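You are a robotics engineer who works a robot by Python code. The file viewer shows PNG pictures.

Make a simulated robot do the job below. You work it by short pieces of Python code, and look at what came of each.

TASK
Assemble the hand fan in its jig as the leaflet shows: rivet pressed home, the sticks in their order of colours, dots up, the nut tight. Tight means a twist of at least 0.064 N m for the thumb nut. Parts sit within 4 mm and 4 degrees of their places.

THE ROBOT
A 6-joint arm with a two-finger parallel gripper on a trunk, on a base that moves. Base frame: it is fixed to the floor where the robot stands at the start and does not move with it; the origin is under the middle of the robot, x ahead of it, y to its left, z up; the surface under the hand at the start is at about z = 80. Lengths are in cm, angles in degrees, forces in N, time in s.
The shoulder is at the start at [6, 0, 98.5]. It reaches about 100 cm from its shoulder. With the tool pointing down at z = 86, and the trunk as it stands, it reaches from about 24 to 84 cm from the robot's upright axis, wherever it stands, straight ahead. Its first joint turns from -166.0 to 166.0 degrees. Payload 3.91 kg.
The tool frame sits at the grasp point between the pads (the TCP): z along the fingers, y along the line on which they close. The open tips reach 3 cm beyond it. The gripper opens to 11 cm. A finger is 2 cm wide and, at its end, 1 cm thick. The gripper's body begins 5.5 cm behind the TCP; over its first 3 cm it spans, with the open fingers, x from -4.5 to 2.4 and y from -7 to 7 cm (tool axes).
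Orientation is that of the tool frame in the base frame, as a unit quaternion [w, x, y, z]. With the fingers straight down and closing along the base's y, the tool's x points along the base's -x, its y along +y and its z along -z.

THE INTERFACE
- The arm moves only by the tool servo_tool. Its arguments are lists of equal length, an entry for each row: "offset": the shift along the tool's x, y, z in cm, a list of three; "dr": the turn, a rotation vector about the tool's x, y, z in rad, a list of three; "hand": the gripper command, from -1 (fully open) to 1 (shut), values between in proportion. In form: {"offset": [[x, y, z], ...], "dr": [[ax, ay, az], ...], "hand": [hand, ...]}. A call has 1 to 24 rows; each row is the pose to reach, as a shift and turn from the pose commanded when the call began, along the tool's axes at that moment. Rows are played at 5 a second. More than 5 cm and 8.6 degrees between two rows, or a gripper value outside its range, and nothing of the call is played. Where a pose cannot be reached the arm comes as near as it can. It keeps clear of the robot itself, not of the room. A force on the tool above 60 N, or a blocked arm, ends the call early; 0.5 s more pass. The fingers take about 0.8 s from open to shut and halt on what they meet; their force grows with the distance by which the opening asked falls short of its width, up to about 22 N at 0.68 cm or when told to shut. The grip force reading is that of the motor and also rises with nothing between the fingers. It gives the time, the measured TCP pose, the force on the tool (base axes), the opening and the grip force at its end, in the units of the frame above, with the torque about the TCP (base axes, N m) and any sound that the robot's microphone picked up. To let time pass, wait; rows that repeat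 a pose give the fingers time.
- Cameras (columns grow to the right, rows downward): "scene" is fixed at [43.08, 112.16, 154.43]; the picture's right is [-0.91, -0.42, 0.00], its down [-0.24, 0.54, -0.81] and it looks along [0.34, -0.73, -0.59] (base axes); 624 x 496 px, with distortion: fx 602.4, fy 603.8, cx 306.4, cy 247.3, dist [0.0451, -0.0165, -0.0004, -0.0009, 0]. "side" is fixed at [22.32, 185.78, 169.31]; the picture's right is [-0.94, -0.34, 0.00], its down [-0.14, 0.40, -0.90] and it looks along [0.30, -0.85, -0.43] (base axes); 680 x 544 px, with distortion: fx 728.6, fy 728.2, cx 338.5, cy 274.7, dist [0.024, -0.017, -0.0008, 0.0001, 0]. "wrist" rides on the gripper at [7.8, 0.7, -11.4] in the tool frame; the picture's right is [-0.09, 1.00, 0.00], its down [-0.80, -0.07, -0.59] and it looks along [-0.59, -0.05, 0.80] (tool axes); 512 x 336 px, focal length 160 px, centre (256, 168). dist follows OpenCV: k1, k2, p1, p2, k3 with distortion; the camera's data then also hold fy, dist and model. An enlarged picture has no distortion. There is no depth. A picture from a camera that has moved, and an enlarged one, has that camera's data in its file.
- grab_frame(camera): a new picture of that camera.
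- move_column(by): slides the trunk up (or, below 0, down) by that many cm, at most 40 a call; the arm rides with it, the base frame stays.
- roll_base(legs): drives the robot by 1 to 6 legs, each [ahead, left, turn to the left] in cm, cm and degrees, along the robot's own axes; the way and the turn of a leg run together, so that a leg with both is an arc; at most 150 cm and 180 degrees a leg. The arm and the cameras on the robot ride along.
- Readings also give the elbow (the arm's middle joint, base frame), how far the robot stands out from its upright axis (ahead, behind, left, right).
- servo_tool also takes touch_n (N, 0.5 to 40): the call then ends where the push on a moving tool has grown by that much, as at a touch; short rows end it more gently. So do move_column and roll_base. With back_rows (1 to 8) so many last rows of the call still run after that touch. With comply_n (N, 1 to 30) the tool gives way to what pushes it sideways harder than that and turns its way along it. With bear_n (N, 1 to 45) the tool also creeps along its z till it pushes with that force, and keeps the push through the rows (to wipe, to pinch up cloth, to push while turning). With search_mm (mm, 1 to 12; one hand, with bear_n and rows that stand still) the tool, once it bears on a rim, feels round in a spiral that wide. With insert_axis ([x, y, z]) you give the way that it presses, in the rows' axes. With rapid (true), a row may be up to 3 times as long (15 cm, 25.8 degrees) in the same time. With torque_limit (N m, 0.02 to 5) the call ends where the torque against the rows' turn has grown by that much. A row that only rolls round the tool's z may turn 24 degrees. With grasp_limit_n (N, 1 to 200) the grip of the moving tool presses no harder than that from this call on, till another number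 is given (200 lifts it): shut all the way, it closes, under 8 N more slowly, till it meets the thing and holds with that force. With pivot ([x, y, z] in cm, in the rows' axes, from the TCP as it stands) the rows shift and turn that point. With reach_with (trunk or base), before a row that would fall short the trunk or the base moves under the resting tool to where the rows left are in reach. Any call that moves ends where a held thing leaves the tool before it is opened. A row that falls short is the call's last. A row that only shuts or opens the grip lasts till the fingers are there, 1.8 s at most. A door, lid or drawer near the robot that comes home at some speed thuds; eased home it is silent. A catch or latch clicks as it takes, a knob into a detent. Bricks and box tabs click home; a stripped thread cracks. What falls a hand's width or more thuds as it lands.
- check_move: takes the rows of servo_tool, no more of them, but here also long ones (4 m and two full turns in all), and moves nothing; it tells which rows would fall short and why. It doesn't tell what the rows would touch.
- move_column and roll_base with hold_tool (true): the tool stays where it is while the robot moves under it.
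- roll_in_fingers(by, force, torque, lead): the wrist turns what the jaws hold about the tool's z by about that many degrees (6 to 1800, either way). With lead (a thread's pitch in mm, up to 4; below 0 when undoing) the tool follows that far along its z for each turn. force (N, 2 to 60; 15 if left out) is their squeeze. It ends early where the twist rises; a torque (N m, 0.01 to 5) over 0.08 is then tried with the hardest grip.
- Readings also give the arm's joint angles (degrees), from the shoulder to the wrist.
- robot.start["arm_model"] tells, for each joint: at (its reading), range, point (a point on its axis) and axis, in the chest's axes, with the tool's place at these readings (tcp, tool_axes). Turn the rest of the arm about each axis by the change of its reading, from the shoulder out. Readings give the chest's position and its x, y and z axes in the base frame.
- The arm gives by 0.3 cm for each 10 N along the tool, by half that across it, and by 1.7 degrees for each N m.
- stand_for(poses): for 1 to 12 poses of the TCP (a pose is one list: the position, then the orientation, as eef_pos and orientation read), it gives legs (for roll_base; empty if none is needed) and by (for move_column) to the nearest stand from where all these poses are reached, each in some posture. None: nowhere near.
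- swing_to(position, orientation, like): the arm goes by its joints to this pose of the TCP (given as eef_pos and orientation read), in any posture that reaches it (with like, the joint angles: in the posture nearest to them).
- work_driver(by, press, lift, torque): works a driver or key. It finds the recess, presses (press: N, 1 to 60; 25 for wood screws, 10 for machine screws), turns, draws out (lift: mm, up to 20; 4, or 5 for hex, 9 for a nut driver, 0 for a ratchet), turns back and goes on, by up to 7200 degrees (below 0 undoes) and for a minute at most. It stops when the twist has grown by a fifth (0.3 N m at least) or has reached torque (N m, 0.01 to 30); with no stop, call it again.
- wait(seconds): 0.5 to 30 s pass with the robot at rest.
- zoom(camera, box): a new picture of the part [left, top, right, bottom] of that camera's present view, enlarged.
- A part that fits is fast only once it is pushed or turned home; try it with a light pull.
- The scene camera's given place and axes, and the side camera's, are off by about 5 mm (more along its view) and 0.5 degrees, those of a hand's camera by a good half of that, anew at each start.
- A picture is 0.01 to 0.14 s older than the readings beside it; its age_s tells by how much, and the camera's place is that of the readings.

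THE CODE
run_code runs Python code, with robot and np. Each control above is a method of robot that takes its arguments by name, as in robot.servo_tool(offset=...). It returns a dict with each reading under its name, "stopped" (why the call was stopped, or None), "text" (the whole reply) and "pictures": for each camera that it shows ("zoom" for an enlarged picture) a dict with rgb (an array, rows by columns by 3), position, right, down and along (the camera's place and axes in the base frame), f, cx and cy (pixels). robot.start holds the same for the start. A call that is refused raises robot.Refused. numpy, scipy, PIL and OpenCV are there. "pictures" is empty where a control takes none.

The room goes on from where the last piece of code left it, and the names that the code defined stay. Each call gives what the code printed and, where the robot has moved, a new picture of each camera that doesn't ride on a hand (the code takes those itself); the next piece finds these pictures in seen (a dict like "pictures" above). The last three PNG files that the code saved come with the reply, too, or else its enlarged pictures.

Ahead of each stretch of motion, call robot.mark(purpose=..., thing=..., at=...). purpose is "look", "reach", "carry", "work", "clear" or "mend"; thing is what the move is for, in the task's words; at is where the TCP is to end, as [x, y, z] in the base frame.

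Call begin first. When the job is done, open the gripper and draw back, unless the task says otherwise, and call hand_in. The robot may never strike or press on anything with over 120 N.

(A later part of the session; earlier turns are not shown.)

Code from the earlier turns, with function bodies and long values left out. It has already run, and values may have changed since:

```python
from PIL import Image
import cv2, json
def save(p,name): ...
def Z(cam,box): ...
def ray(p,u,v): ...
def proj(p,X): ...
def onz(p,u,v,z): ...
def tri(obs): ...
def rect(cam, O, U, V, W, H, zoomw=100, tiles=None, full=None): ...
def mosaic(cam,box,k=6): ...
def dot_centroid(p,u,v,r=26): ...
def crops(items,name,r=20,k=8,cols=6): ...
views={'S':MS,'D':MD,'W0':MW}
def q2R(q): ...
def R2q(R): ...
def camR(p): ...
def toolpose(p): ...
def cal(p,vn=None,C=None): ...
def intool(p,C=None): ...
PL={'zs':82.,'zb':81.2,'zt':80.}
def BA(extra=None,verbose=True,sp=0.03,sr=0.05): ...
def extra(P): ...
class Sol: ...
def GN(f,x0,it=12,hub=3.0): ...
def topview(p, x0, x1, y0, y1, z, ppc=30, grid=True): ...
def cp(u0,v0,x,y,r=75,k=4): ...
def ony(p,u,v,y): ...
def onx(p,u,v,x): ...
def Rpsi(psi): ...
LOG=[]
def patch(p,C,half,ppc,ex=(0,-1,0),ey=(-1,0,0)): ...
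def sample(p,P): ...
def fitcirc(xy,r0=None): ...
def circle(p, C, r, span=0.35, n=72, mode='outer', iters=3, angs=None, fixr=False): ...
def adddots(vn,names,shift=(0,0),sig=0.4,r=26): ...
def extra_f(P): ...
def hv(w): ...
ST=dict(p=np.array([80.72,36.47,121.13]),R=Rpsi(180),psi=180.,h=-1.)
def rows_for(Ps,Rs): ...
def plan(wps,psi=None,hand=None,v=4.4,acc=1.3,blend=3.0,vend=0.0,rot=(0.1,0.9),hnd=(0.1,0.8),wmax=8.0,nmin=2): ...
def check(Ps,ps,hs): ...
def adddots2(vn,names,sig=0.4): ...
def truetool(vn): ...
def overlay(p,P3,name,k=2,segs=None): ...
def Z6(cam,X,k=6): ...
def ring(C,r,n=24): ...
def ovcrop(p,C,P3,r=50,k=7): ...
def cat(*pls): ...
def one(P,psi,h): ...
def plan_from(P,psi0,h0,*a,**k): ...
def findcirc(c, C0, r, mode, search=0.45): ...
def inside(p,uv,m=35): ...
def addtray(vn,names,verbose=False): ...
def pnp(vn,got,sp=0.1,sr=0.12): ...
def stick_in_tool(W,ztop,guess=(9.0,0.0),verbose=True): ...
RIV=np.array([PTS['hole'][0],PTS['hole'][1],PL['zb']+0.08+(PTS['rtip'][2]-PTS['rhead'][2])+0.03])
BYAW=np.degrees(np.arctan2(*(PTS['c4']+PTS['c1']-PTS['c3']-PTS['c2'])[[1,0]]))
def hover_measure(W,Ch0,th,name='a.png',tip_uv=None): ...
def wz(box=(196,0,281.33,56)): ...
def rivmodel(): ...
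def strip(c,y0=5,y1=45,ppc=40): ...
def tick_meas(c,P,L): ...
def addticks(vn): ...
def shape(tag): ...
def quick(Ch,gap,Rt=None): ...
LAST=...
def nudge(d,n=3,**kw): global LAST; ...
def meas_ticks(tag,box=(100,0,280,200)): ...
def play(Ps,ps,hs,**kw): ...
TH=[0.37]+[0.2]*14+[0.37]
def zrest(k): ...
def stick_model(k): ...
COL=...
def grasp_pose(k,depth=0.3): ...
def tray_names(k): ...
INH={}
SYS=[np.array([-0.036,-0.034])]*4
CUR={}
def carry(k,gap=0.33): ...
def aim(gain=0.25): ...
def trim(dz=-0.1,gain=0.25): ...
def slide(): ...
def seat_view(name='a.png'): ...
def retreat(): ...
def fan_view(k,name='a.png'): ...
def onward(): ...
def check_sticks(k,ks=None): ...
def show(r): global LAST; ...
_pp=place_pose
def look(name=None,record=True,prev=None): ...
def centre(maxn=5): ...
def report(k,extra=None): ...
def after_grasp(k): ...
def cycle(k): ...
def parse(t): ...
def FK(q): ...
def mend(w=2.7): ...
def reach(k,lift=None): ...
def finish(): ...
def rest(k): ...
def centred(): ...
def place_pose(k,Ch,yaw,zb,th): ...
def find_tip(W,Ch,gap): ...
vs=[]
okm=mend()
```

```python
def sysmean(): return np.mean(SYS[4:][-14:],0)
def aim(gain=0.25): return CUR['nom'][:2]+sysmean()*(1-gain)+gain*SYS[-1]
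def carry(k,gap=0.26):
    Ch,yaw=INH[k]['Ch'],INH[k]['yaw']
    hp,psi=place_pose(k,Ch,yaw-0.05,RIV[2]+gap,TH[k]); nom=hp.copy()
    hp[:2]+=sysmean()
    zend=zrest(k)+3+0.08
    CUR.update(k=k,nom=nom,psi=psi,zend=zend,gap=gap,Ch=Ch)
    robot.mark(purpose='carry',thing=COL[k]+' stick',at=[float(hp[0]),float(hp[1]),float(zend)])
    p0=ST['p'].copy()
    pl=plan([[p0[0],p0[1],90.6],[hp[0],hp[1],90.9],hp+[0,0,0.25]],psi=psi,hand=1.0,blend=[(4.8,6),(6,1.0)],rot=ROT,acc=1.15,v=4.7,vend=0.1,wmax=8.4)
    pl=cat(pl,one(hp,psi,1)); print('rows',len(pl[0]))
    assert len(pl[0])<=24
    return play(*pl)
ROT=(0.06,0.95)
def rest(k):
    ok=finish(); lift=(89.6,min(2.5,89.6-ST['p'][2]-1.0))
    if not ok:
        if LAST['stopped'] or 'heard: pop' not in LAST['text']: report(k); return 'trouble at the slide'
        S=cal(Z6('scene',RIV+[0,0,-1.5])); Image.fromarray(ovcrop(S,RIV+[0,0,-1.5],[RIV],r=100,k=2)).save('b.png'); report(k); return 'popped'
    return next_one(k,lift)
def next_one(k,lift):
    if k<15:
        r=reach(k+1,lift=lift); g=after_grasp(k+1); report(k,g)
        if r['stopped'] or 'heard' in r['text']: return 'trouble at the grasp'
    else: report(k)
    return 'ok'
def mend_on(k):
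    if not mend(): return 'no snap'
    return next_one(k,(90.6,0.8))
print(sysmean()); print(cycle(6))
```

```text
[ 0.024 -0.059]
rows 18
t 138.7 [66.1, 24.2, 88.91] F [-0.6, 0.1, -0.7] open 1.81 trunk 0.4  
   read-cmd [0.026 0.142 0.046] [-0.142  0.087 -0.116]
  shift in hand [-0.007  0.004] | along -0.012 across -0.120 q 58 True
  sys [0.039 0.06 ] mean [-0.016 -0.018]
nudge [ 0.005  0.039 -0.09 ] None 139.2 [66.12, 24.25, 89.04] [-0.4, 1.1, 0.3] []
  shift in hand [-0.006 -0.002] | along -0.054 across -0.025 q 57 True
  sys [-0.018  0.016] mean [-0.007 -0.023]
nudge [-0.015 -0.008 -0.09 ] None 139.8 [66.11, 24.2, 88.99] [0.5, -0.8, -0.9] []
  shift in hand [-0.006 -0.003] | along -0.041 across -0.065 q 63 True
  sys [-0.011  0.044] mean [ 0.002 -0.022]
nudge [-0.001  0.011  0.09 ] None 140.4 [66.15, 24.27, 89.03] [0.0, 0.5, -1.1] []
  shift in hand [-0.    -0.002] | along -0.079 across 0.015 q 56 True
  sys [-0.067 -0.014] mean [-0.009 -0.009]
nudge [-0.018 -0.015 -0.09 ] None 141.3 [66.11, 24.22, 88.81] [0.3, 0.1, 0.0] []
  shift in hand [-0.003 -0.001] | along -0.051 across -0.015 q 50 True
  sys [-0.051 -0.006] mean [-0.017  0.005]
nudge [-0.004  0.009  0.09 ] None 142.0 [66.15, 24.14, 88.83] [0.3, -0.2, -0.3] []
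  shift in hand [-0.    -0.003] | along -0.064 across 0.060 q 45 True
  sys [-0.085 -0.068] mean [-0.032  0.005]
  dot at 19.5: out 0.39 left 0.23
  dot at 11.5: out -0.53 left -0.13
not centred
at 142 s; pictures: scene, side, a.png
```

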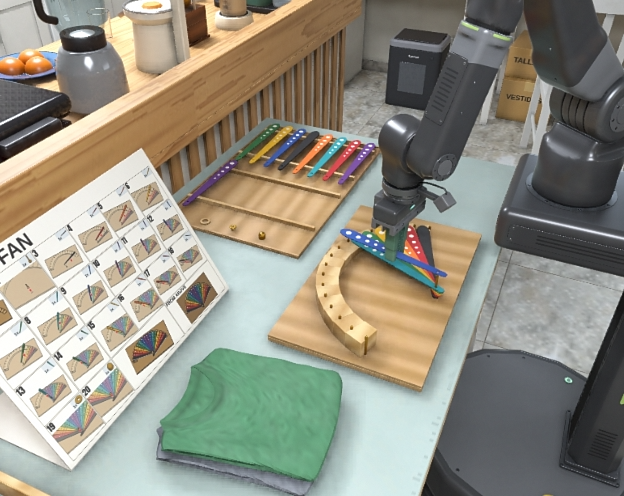

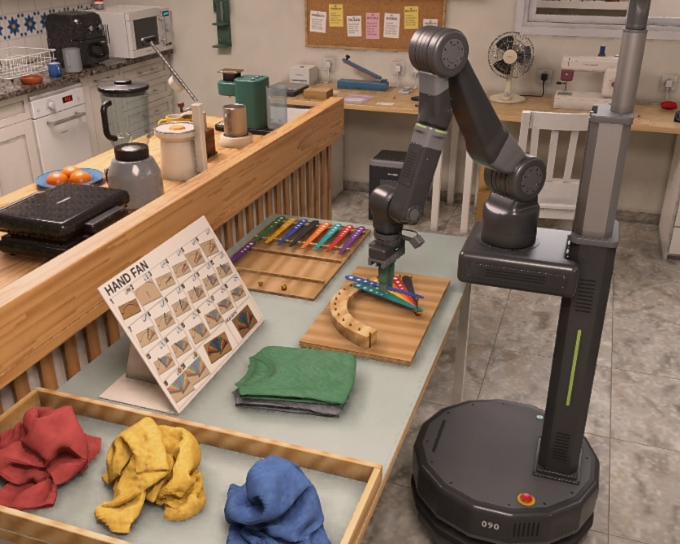

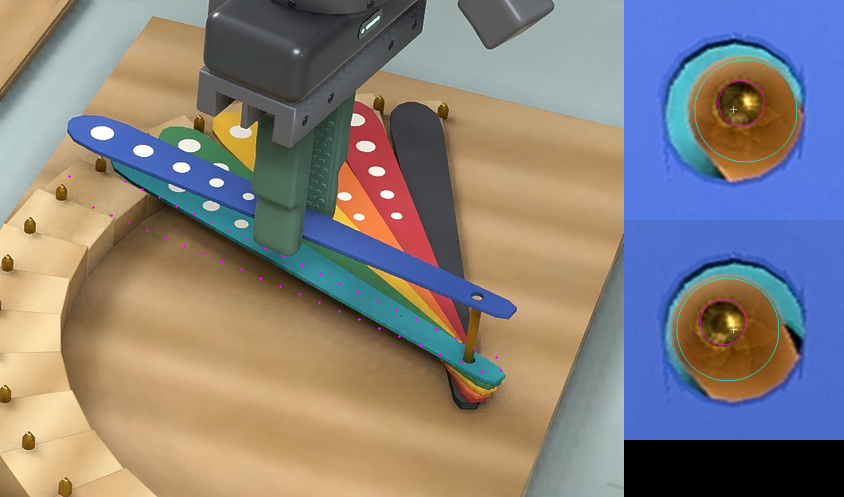

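```python
for t_ in LOG[-40:]:
    d=parse(t_)
    if d['eef_pos'][0]<70 and 88.7<d['eef_pos'][2]<89.4 and d['opening']<2: print(d['time_s'],d['chest position'],d['robot x, y, heading'],d['chest axes'][0],end=' | ')
print()
PER={1:[[0.005,-0.075]],2:[[0.026,-0.02]],3:[[0.09,-0.09]],4:[[0.05,-0.116]],5:[[-0.03,-0.03]],6:[list(x) for x in SYS[-6:]]}
def sysmean(k=None):
    k=CUR.get('k',99) if k is None else k
    ms=np.array([np.mean(PER[j],0) for j in sorted(PER) if j<k and len(PER[j])][-5:]); w=np.arange(1,len(ms)+1.); return (ms*w[:,None]).sum(0)/w.sum()
def aim(gain=None):
    k=CUR['k']; s_=np.array(PER[k]); n=len(s_); w=n/(n+0.7); return CUR['nom'][:2]+sysmean(k)*(1-w)+w*s_.mean(0)
def look():
    k=CUR['k']; Ch=CUR['Ch']; W=wz(); w=intool(W)
    C,r_,s_,q=findcirc(w,Ch,0.272,'outer',search=0.3)
    gap=ST['p'][2]+0.07-Ch[2]-RIV[2]
    T,q,vis=find_tip(W,Ch,gap); Rt=Rpsi(ST['psi']); dt=Ch-T; d=Rt@dt; d[2]=0
    good=q>=33 and np.linalg.norm((C-Ch)[:2])<0.035 and np.linalg.norm(d)<0.25
    sy=(ST['p']-d-CUR['nom'])[:2]
    print('  along %.3f across %.3f q %.0f'%(dt[0],dt[1],q),good,'sys',sy,LAST['chest position'],'' if good else (C-Ch))
    if good: PER.setdefault(k,[]).append(list(sy))
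    CUR.update(d=d,dt=dt,good=good); CUR['vis'].append(cv2.resize(vis,(220,220),interpolation=cv2.INTER_AREA))
def carry(k,gap=0.26):
    Ch,yaw=INH[k]['Ch'],INH[k]['yaw']
    hp,psi=place_pose(k,Ch,yaw-0.05,RIV[2]+gap,TH[k]); nom=hp.copy()
    hp[:2]+=sysmean(k); zend=zrest(k)+3+0.08
    CUR.update(k=k,nom=nom,psi=psi,zend=zend,gap=gap,Ch=Ch)
    robot.mark(purpose='carry',thing=COL[k]+' stick',at=[float(hp[0]),float(hp[1]),float(zend)])
    p0=ST['p'].copy()
    pl=plan([[p0[0],p0[1],90.6],[hp[0],hp[1],90.9],hp+[0,0,0.25]],psi=psi,hand=1.0,blend=[(4.8,6),(6,1.0)],rot=ROT,acc=1.15,v=4.7,vend=0.1,wmax=8.4)
    pl=cat(pl,one(hp,psi,1)); print('rows',len(pl[0]))
    if len(pl[0])>24:
        n=len(pl[0])-24; play(*[x[:n] for x in pl]); pl=[x[n:] for x in pl]
    return play(*pl)
def centred(): dt=CUR['dt']; return (dt[0]/0.05)**2+(dt[1]/0.068)**2<=1
ok=centre(3); print(ok)
if ok: print(rest(6))
```

```text
73.8 [33.45, 0.09, 112.04] [33.52, 0.11, -0.0] [1.0, 0.0001, -0.0004] | 74.5 [33.44, 0.08, 112.04] [33.52, 0.11, -0.0] [1.0, 0.0001, -0.0004] | 84.0 [33.33, 0.15, 111.9] [33.52, 0.11, -0.0] [1.0, 0.0001, -0.0005] | 84.9 [33.33, 0.15, 111.9] [33.52, 0.11, -0.0] [1.0, 0.0001, -0.0005] | 96.9 [33.46, 0.18, 111.71] [33.52, 0.11, -0.0] [1.0, 0.0001, -0.0005] | 97.6 [33.46, 0.17, 111.71] [33.52, 0.11, -0.0] [1.0, 0.0001, -0.0005] | 98.2 [33.46, 0.18, 111.71] [33.52, 0.11, -0.0] [1.0, 0.0001, -0.0005] | 98.9 [33.47, 0.18, 111.71] [33.52, 0.11, -0.0] [1.0, 0.0001, -0.0005] | 114.4 [33.38, 0.01, 112.04] [33.52, 0.11, -0.0] [1.0, 0.0001, -0.0005] | 123.6 [33.37, 0.19, 112.04] [33.52, 0.11, -0.0] [1.0, 0.0001, -0.0005] | 124.2 [33.38, 0.2, 112.04] [33.52, 0.11, -0.0] [1.0, 0.0001, -0.0005] | 124.9 [33.38, 0.2, 112.04] [33.52, 0.11, -0.0] [1.0, 0.0001, -0.0005] | 125.5 [33.38, 0.2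, 112.04] [33.52, 0.11, -0.0] [1.0, 0.0001, -0.0005] | 126.1 [33.38, 0.2, 112.04] [33.52, 0.11, -0.0] [1.0, 0.0001, -0.0005] | 138.7 [33.38, 0.07, 112.03] [33.52, 0.11, -0.0] [1.0, 0.0001, -0.0005] | 139.2 [33.39, 0.07, 112.03] [33.52, 0.11, -0.0] [1.0, 0.0001, -0.0006] | 139.8 [33.39, 0.07, 112.03] [33.52, 0.11, -0.0] [1.0, 0.0001, -0.0005] | 140.4 [33.39, 0.07, 112.03] [33.52, 0.11, -0.0] [1.0, 0.0001, -0.0005] | 141.3 [33.39, 0.07, 112.03] [33.52, 0.11, -0.0] [1.0, 0.0001, -0.0005] | 142.0 [33.39, 0.07, 112.03] [33.52, 0.11, -0.0] [1.0, 0.0001, -0.0005] | 
nudge [-0.017  0.021 -0.09 ] None 142.8 [66.09, 24.31, 88.76] [0.6, 0.6, 0.2] []
  along 0.008 across 0.159 q 40 True sys [-0.055 -0.159] [33.39, 0.07, 112.03] 
nudge [-0.004 -0.02   0.09 ] None 143.3 [66.09, 24.27, 88.81] [-0.9, -0.4, -0.5] []
  along -0.030 across 0.024 q 47 True sys [-0.065 -0.039] [33.39, 0.07, 112.03] 
True
t 144.1 [66.04, 24.26, 86.05] F [0.0, -0.1, 0.9] open 2.72 trunk 0.4  
   read-cmd [0.022 0.166 0.066] [-0.129  0.201 -0.116]
rows 22
t 149.5 [116.03, 10.13, 84.07] F [-0.3, -0.7, -0.6] open 1.84 trunk 0.4  
   read-cmd [ 0.023  0.07  -0.006] [ 0.046 -0.009  0.137]
few features 0
hole in tool [9.069 0.043 2.423] r 0.277 sc 0.0040 yaw in tool 0.27 mid at hole 0.039 at 0 -0.003 width at hole 1.258 at TCP 1.901
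  dot at 19.5: out 0.03 left 0.00
  dot at 11.5: out 0.01 left -0.03
ok
at 150 s; pictures: scene, side, a.png
```

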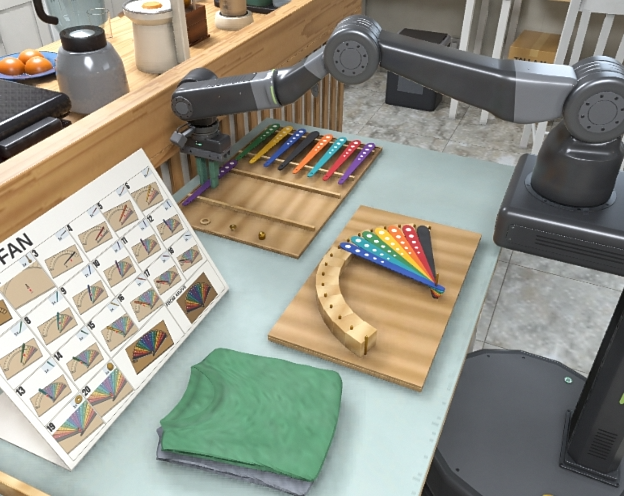

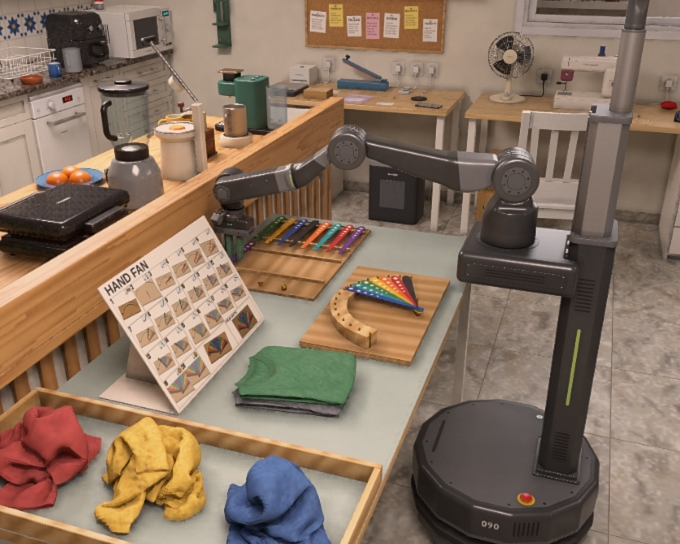

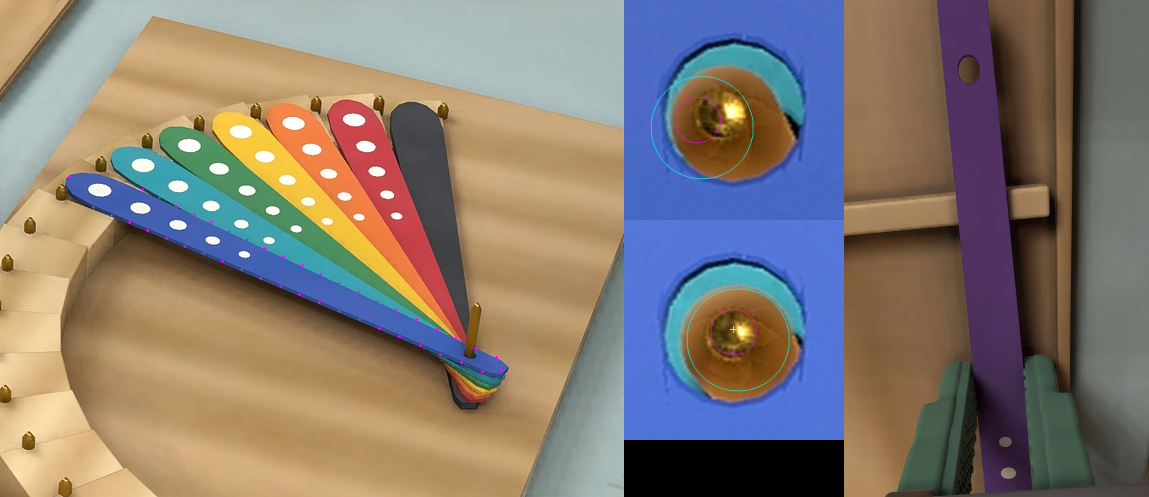

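```python
PER[6]=[x for x in PER[6] if x[1]>-0.15]
def find_tip(W,Ch,gap):
    w=intool(W); z=Ch[2]+gap
    c0=onz(w,*proj(w,Ch),z); ppc=200; im=patch(w,c0,0.5,ppc,ex=(0,1,0),ey=(-1,0,0)).astype(np.float32)
    n=im.shape[0]//2; yy,xx=np.mgrid[-n:n+1,-n:n+1]/ppc
    L=np.log(12+cv2.GaussianBlur(im,(0,0),1.0)); valid=(np.hypot(xx,yy)<0.25).astype(np.float32)
    th=np.linspace(0,2*np.pi,48,endpoint=False); g=np.arange(-47,48); A,B=np.meshgrid(g,g); N=len(g)
    sh=(onz(w,*proj(w,c0+[0,0,0.36]),z)-c0); sx,sy=sh[1]*ppc,-sh[0]*ppc
    def sm(r,ox=0,oy=0):
        X=(n+ox+A[...,None]+r*ppc*np.cos(th)).reshape(N,-1).astype(np.float32); Y=(n+oy+B[...,None]+r*ppc*np.sin(th)).reshape(N,-1).astype(np.float32)
        return cv2.remap(L,X,Y,cv2.INTER_LINEAR).reshape(N,N,48,3),cv2.remap(valid,X,Y,cv2.INTER_NEAREST).reshape(N,N,48)>0.5
    li,_=sm(0.076); lo,vo=sm(0.104); d=np.clip((lo-li)[...,0]*0.5+(lo-li)[...,2]*0.5,-0.1,0.35)*vo; s1=d.sum(2)/np.maximum(vo.sum(2),36)
    li,_=sm(0.186,sx,sy); lo,vo=sm(0.216,sx,sy); d=np.clip(np.linalg.norm(lo-li,axis=3),0,0.5)*vo; s2=d.sum(2)/np.maximum(vo.sum(2),30)
    # the dome is faceted and glints: much texture inside, little on the cone round it
    G=np.hypot(cv2.Sobel(L[...,1],-1,1,0),cv2.Sobel(L[...,1],-1,0,1))/8; tx=np.clip(G/0.04,0,1)*valid
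    m=36; ky,kx=np.mgrid[-m:m+1,-m:m+1]/ppc; dd=np.hypot(kx,ky); ki=(dd<0.095).astype(np.float32); ko=((dd>0.12)&(dd<0.16)).astype(np.float32)
    F=lambda a,k:cv2.filter2D(a.astype(np.float32),-1,k)
    s3=(F(tx,ki)/np.maximum(F(valid,ki),0.7*ki.sum())-F(tx,ko)/np.maximum(F(valid,ko),1))[n-47:n+48,n-47:n+48]
    sc=0.8*s1+0.6*s2+0.35*s3; sc[np.hypot(A,B)>0.235*ppc]=-9
    j,i=np.unravel_index(sc.argmax(),sc.shape); q=sc.max(); i,j=n+g[i],n+g[j]
    T=c0+np.array([-(j-n)/ppc,(i-n)/ppc,0])
    vis=cv2.resize(np.clip(im*1.4,0,255).astype(np.uint8),None,fx=2,fy=2,interpolation=cv2.INTER_CUBIC)
    cv2.circle(vis,(2*i,2*j),int(0.09*ppc*2),(255,0,255),1); cv2.circle(vis,(int(2*(i+sx)),int(2*(j+sy))),int(0.2*ppc*2),(0,255,255),1); cv2.drawMarker(vis,(2*n,2*n),(255,255,255),cv2.MARKER_CROSS,10,1)
    return T,q*100,vis[30:-30,30:-30]
for tag,ch,gap in(('W7',(9.05,-0.035,2.473),0.75),('W11',(9.05,-0.035,2.473),0.53),('W14',(9.05,-0.035,2.473),0.3),('W16',(9.04,-0.037,2.2),0.87)):
    T,q,v=find_tip(views[tag],np.array(ch),gap); print(tag,(np.array(ch)-T)[:2],round(q))
def centre(maxn=4):
    for i in range(maxn):
        if not CUR['good'] or centred(): break
        gap=ST['p'][2]-CUR['Ch'][2]-TH[CUR['k']]-RIV[2]
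        trim(dz=-0.08 if gap>0.15 else 0.08); look()
    return CUR['good'] and centred()
def nudge(d,n=2,**kw):
    global LAST
    Ps=np.array([ST['p']+np.array(d)*(i+1)/n for i in range(n)]); Rs=[ST['R']]*n; off,dr=rows_for(Ps,Rs)
    r=robot.servo_tool(offset=off,dr=dr,hand=[ST['h']]*n,**kw); LAST=r; LOG.append(r['text'])
    print(' nudge',np.array(d),r['stopped'] or '',[l for l in r['text'].split('\n') if 'heard' in l] or '')
    if not r['stopped']: ST['p']=Ps[-1].copy()
    return r
print(cycle(7))
```

```text
W7 [-0.082 -0.125] 53
W11 [ 0.082 -0.043] 56
W14 [-0.007  0.048] 49
W16 [0.036 0.038] 55
rows 20
t 154.4 [66.13, 25.68, 89.0] F [-0.5, 0.1, 0.0] open 1.84 trunk 0.4  
   read-cmd [-0.133  0.205  0.146] [-0.357 -0.021 -0.032]
  along 0.062 across 0.054 q 45 True sys [ 0.061 -0.103] [33.4, 0.11, 112.0] 
 nudge [ 0.034 -0.034 -0.08 ]  
  along -0.026 across 0.050 q 52 True sys [ 0.008 -0.127] [33.4, 0.11, 112.0] 
t 155.9 [66.36, 25.43, 86.37] F [-0.3, -1.0, -0.2] open 2.73 trunk 0.4  
   read-cmd [ 0.068 -0.002  0.183] [-0.472 -0.017 -0.032]
rows 24
t 162.0 [87.96, -13.31, 84.2] F [-0.9, -0.2, 0.1] open 1.81 trunk 0.4  
   read-cmd [-0.084  0.029  0.124] [-0.279  0.152  0.137]
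pnp n=5 rms=0.48 true-cmd [0.027 0.063 0.073] [-0.47   0.199 -0.059] sd [0.009 0.011 0.021]
hole in tool [9.068 0.058 2.447] r 0.277 sc 0.0057 yaw in tool 0.36 mid at hole 0.055 at 0 -0.002 width at hole 1.260 at TCP 1.895
  dot at 19.5: out 0.03 left -0.26
  dot at 11.5: out 0.05 left -0.18
ok
at 162 s; pictures: scene, side, a.png
```

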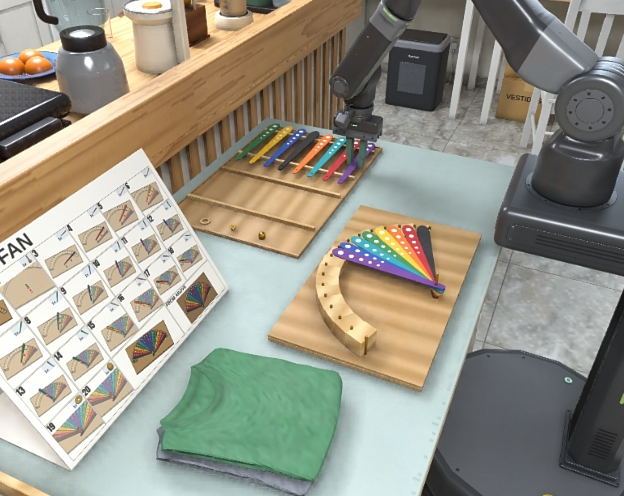

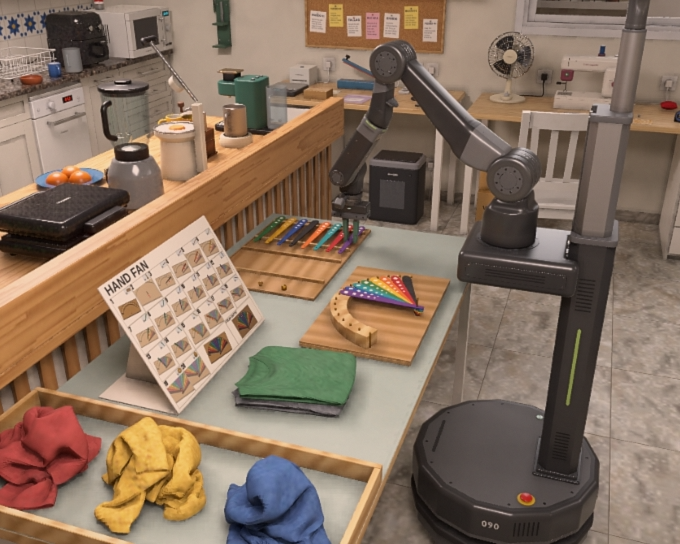

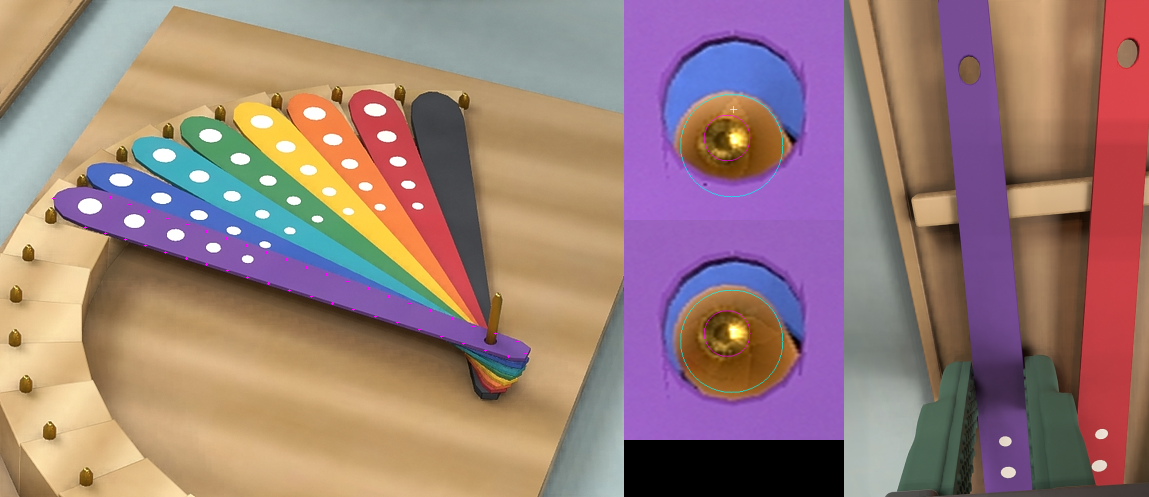

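```python
def tri_dots(ks,rr=19.52,r0=0.546):
    Ms=cal(mosaic('scene',[305,205,455,365])); Md=cal(mosaic('side',[325,260,438,351]))
    for j in ks:
        a=np.radians(BYAW-67.5+9*j); e=np.array([np.cos(a),np.sin(a),0]); n=np.array([-np.sin(a),np.cos(a),0]); o=np.array([RIV[0],RIV[1],zrest(j)+TH[j]])
        try:
            ob=[]; ds=[]
            for c in (Ms,Md):
                C,r_,sc,q=findcirc(c,o+e*rr,r0,'inner',search=0.7); uv=dot_centroid(c,*proj(c,C),r=26)[0]; ob.append((c,*uv)); ds.append(onz(c,*uv,o[2])-o-e*rr)
            X,res=tri(ob); d=X-o-e*rr
            print(j,COL[j],'out %.2f left %.2f up %.2f'%(d@e,d@n,d[2]),'| flat: scene',ds[0][:2].round(2),'side',ds[1][:2].round(2))
        except Exception as ex: print(j,'fail',ex)
    return Ms,Md
Ms,Md=tri_dots(range(1,8))
a=np.radians(-4.5); c=np.array([RIV[0]+18*np.cos(a),RIV[1]+18*np.sin(a)+1,83.2])
Image.fromarray(np.hstack([ovcrop(Ms,c,[c+[0,0,30]],r=100,k=3),ovcrop(Md,c,[c+[0,0,30]],r=75,k=4)])).save('a.png')
```

```text
1 red out -0.06 left -0.05 up 0.02 | flat: scene [-0.07  0.01] side [-0.07 -0.  ]
2 orange out -0.06 left 0.06 up 0.02 | flat: scene [0.02 0.05] side [0.02 0.04]
3 yellow out -0.07 left -0.07 up 0.03 | flat: scene [-0.08 -0.06] side [-0.08 -0.08]
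4 green out -0.04 left -0.10 up 0.03 | flat: scene [-0.08 -0.1 ] side [-0.07 -0.12]
5 teal out -0.09 left -0.08 up 0.03 | flat: scene [-0.09 -0.09] side [-0.09 -0.11]
6 blue out -0.07 left 0.15 up 0.14 | flat: scene [ 0.03 -0.01] side [ 0.05 -0.1 ]
7 purple out -0.04 left -0.12 up 0.13 | flat: scene [ 0.02 -0.27] side [ 0.03 -0.35]
at 162 s; pictures: a.png
```

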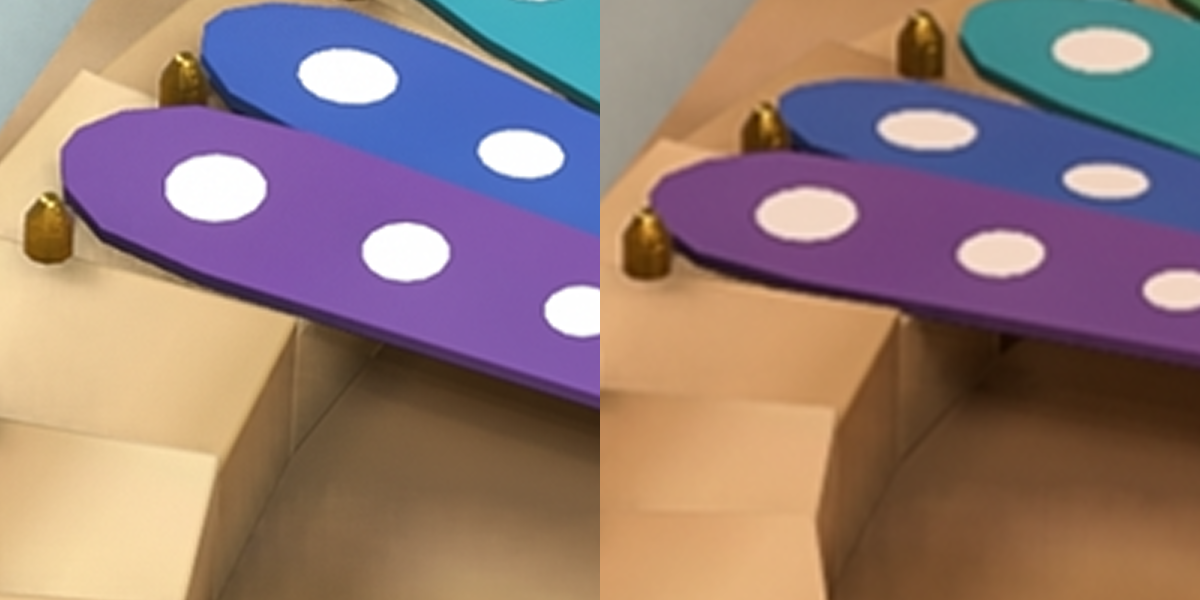

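```python
S=cal(Z6('scene',RIV+[8,-7,-3],k=4)); Image.fromarray(S['rgb']).save('a.png')
print(PL)
```

```text
{'zs': np.float64(81.64622261824046), 'zb': np.float64(81.41858083647926), 'zt': np.float64(80.10766451498719)}
at 162 s; pictures: a.png
```

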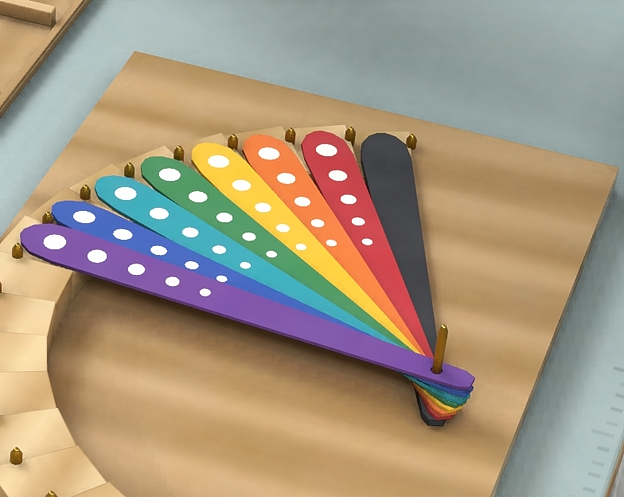

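```python
S=cal(Z6('scene',np.array([92,3,81.5]),k=3)); Image.fromarray(S['rgb']).save('a.png')
S=cal(Z6('side',np.array([105,55,80]),k=4)); Image.fromarray(S['rgb']).save('b.png')
S=robot.grab_frame(camera='scene')['pictures']['scene']; Image.fromarray(S['rgb']).save('c.png')
```

```text
at 162 s; pictures: a.png, b.png, c.png
```

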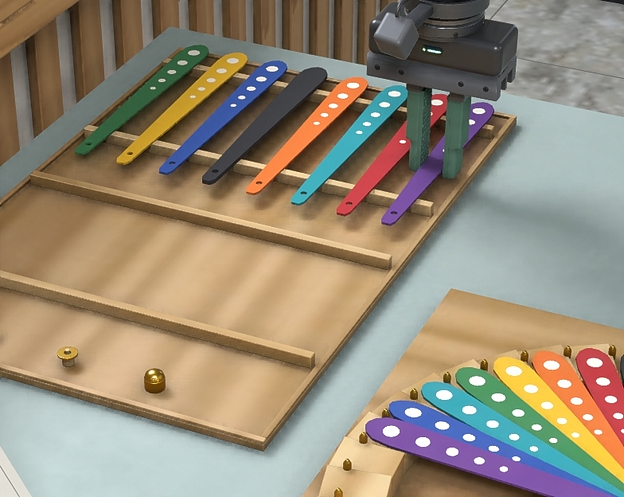

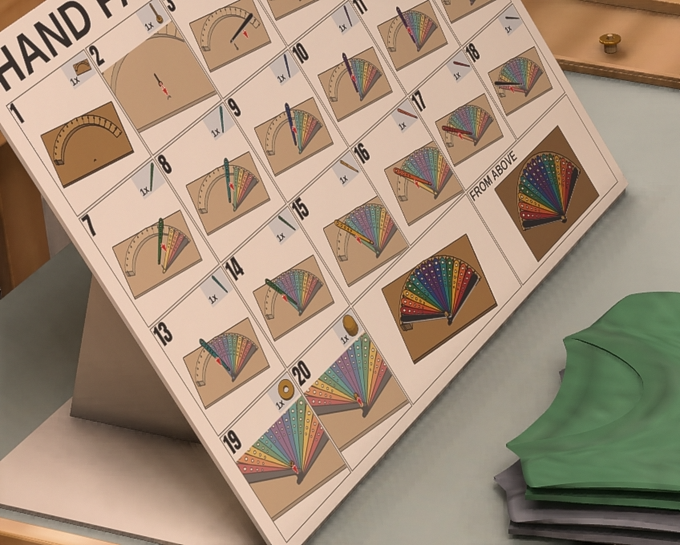

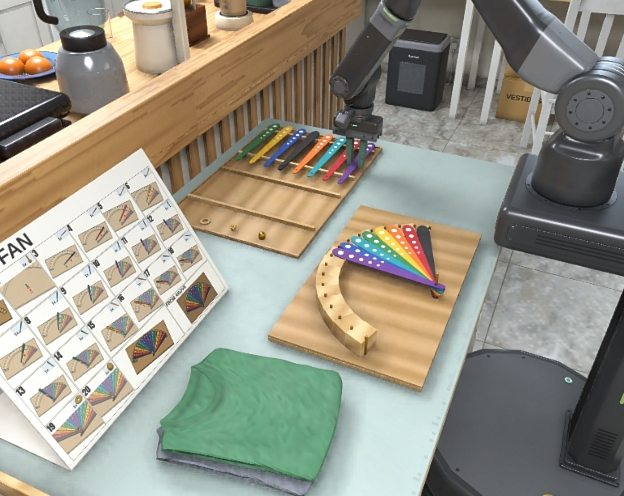

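```python
def place_pose(k,Ch,yaw,zb,th): return _pp(k,Ch,yaw-0.22,zb,th)
CUR['vis']=[]; r=carry(8); look(); print(centred())
W=mosaic('wrist',[100,40,420,280],k=4); Image.fromarray(W['rgb']).save('a.png')
Image.fromarray(CUR['vis'][-1]).save('b.png')
```

```text
rows 21
t 167.2 [66.38, 27.05, 89.08] F [-0.6, -0.6, -0.2] open 1.81 trunk 0.4  
   read-cmd [0.113 0.213 0.202] [-0.222  0.081  0.183]
  along -0.013 across -0.062 q 64 True sys [-0.01  -0.006] [33.2, 0.21, 111.96] 
True
at 167 s; pictures: scene, side, a.png, b.png
```

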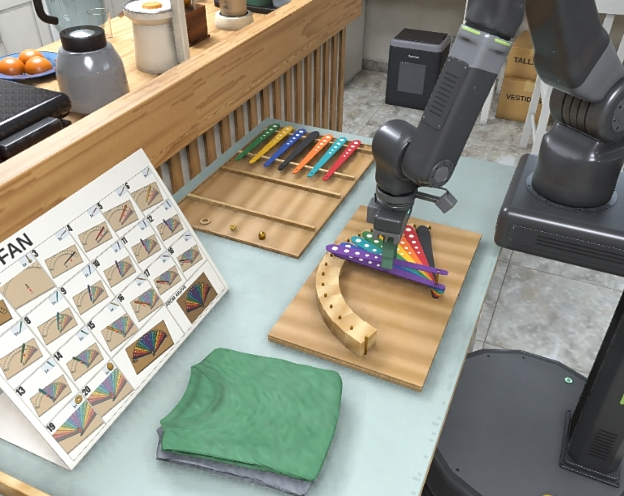

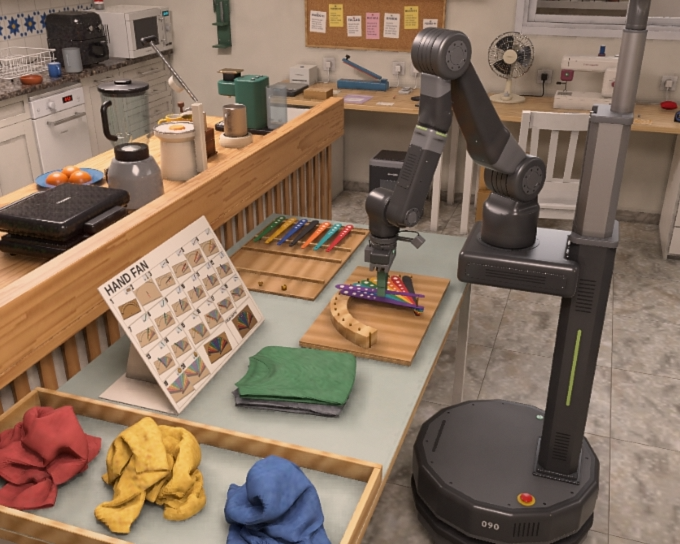

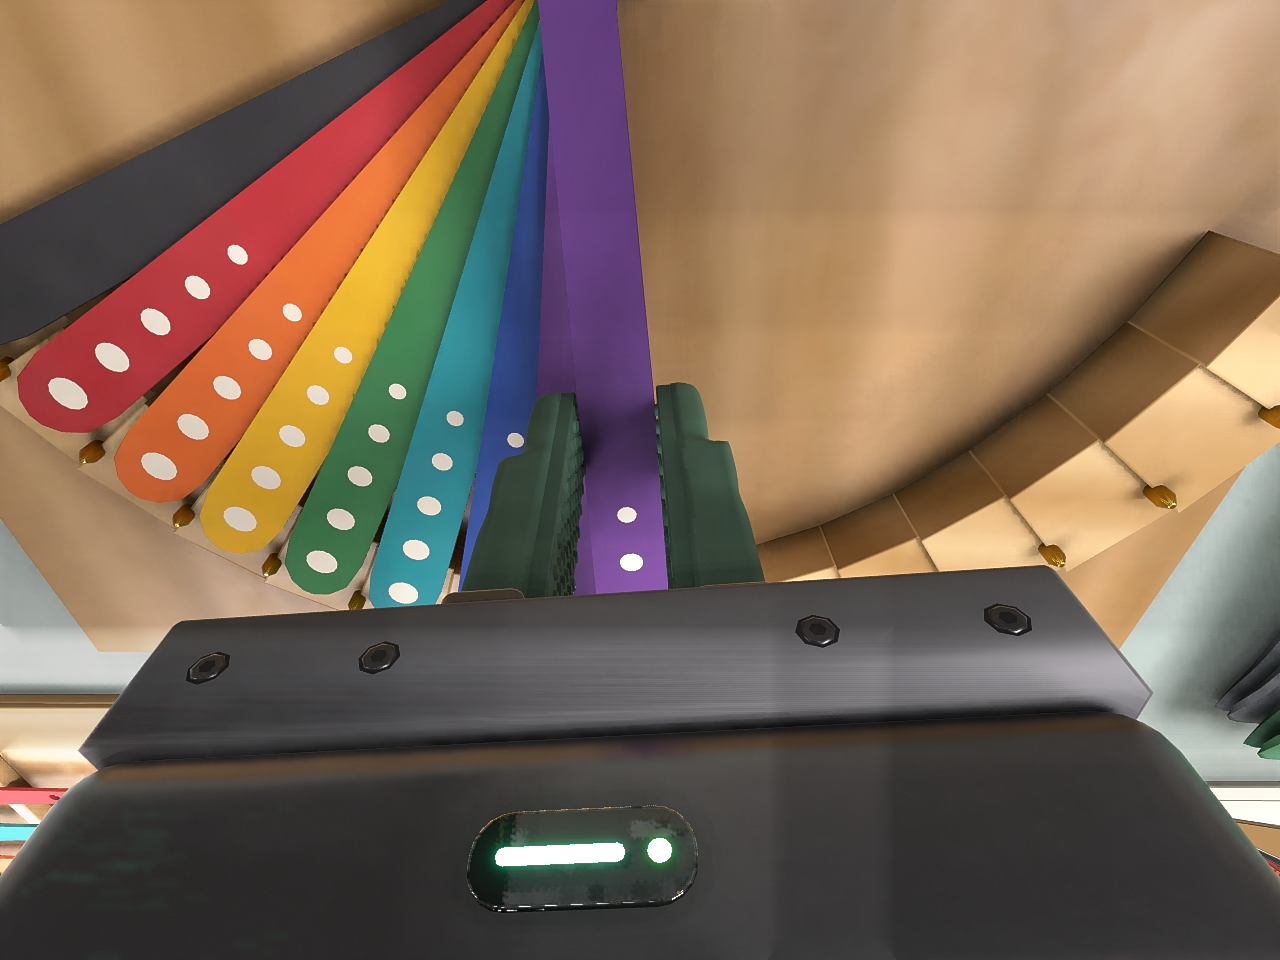

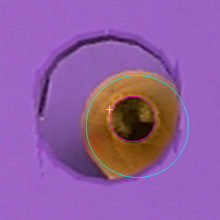

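```python
GL=2.0
def finish():
    k=CUR['k']; a_=aim(0.15); p0=ST['p'].copy(); z1=CUR['zend']
    assert np.linalg.norm(a_-p0[:2])<0.15
    a_=(a_+p0[:2])/2; dz=z1-p0[2]
    zs=[-0.3,-0.3+(dz+0.3)*0.5,dz,dz]
    Ps=np.array([[a_[0],a_[1],p0[2]+z] for z in zs])
    r=play(Ps,np.full(4,ST['psi']),np.array([1,1,1,hv(2.7)]),grasp_limit_n=GL)
    return not r['stopped'] and 'heard' not in r['text']
print(finish()); print(LAST['text'])
report(8)
Ms,Md=tri_dots(range(4,9))
Image.fromarray(Ms['rgb']).save('b.png')
```

```text
t 169.1 [66.31, 26.95, 86.54] F [-0.4, -0.8, 1.5] open 2.73 trunk 0.4 ['heard: pop'] 
   read-cmd [0.048 0.095 0.15 ] [-0.326 -0.153 -0.047]
False
time_s: 169.1
eef_pos: [66.31, 26.95, 86.54]
orientation: [0.004, -0.043, 0.999, -0.002]
force: [-0.4, -0.8, 1.5]
ft_torque: [-0.04, -0.02, -0.03]
opening: 2.73
grip_force: 0.1
joint angles: [-55.0, 51.4, 0.0, 109.9, -1.4, 18.5, 51.2]
elbow: [56.72, 24.9, 142.85]
joints allow a turn about the tool's z of: [120.0, -220.0]
trunk travel left (down, up): [-53.6, 0.4]
robot x, y, heading: [33.52, 0.11, -0.0]
stands out: [37.8, 28.0, 36.5, 28.0]
chest position: [33.19, 0.2, 111.96]
chest axes: [[1.0, 0.0001, -0.0004], [-0.0001, 1.0, -0.0013], [0.0004, 0.0013, 1.0]]
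heard: pop
  dot at 19.5: out -0.02 left 0.03
  dot at 11.5: out -0.02 left 0.08
4 green out -0.19 left 0.04 up 0.11 | flat: scene [-0.09 -0.01] side [-0.09 -0.08]
5 teal out -0.09 left -0.07 up 0.02 | flat: scene [-0.1  -0.06] side [-0.1  -0.07]
6 blue out -0.11 left 0.37 up 0.27 | flat: scene [0.11 0.04] side [ 0.15 -0.13]
7 purple out -0.06 left 0.14 up 0.21 | flat: scene [ 0.05 -0.11] side [ 0.08 -0.24]
8 purple out -0.06 left 0.14 up 0.10 | flat: scene [-0.02  0.02] side [-0.01 -0.04]
at 169 s; pictures: scene, side, a.png, b.png
```

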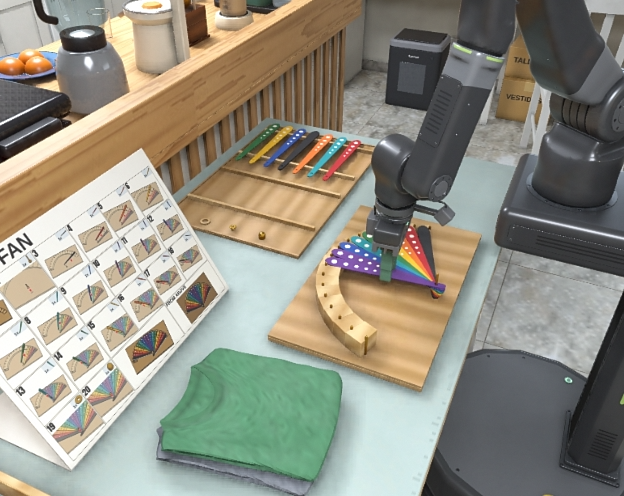

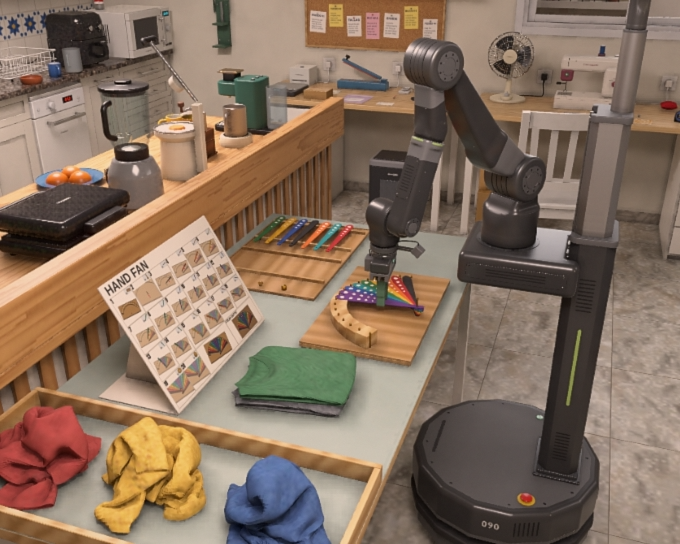

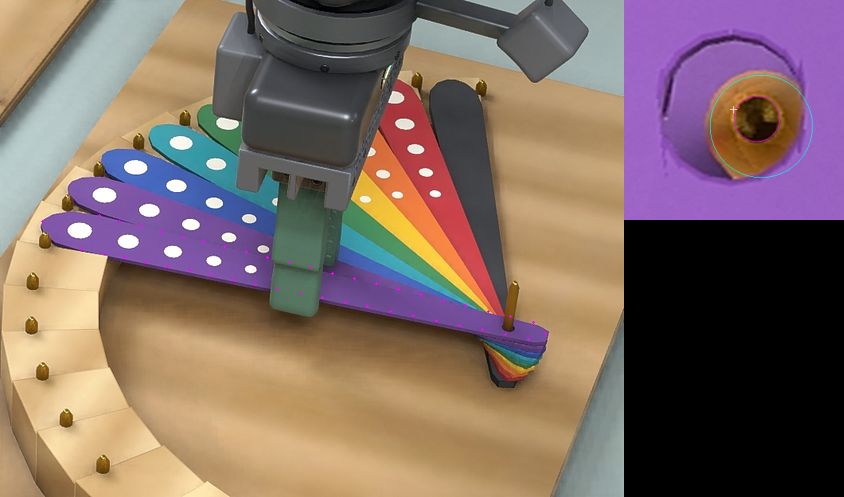

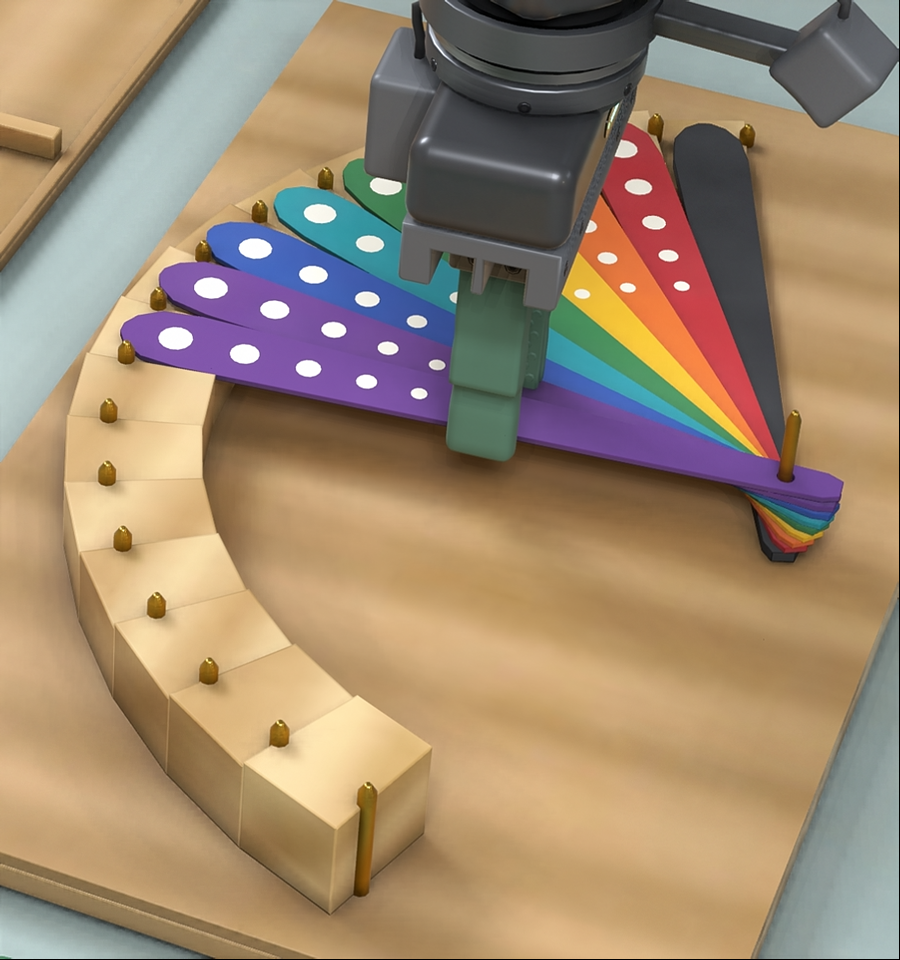

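```python
_play0=play
PEND={}
def play(Ps,ps,hs,**kw):
    kw={**PEND,**kw}; PEND.clear(); return _play0(Ps,ps,hs,**kw)
S=cal(Z6('scene',RIV+[0,0,-1.5])); a=ovcrop(S,RIV+[0,0,-1.5],[RIV],r=80,k=3)
u,v=proj(S,RIV); 
PEND['grasp_limit_n']=200
print(mend()); print(LAST['text'].split('\n')[-1])
S=cal(Z6('scene',RIV+[0,0,-1.5])); b=ovcrop(S,RIV+[0,0,-1.5],[RIV],r=80,k=3)
Image.fromarray(np.hstack([a,b])).save('a.png')
Ms,Md=tri_dots(range(1,9)); Ms,Md=tri_dots(range(5,9))
Image.fromarray(Ms['rgb']).save('b.png')
W=mosaic('wrist',[0,0,512,230],k=3); Image.fromarray(W['rgb']).save('c.png')
```

```text
t 171.8 [57.01, 28.15, 89.15] F [-2.0, -0.1, 11.4] open 2.72 trunk 0.4 ['heard: snap'] 
   read-cmd [-0.056  0.114  0.47 ] [-0.44  -0.158 -0.047]
True
heard: snap
1 red out -0.07 left -0.09 up 0.02 | flat: scene [-0.1  -0.02] side [-0.1  -0.03]
2 orange out -0.06 left 0.04 up 0.02 | flat: scene [-0.01  0.04] side [-0.    0.02]
3 yellow out -0.07 left -0.07 up 0.02 | flat: scene [-0.09 -0.04] side [-0.08 -0.05]
4 green out -0.04 left -0.09 up 0.02 | flat: scene [-0.07 -0.09] side [-0.07 -0.1 ]
5 teal out -0.09 left -0.06 up 0.04 | flat: scene [-0.09 -0.07] side [-0.08 -0.09]
6 blue out -0.09 left 0.35 up 0.24 | flat: scene [0.11 0.06] side [ 0.14 -0.08]
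7 purple out -0.06 left 0.13 up 0.13 | flat: scene [ 0.01 -0.03] side [ 0.03 -0.11]
8 purple out -0.07 left 0.12 up 0.03 | flat: scene [-0.07  0.08] side [-0.07  0.06]
5 teal out -0.09 left -0.06 up 0.04 | flat: scene [-0.09 -0.07] side [-0.08 -0.09]
6 blue out -0.09 left 0.35 up 0.24 | flat: scene [0.11 0.06] side [ 0.14 -0.08]
7 purple out -0.06 left 0.13 up 0.13 | flat: scene [ 0.01 -0.03] side [ 0.03 -0.11]
8 purple out -0.07 left 0.12 up 0.03 | flat: scene [-0.07  0.08] side [-0.07  0.06]
at 172 s; pictures: scene, side, a.png, b.png, c.png
```

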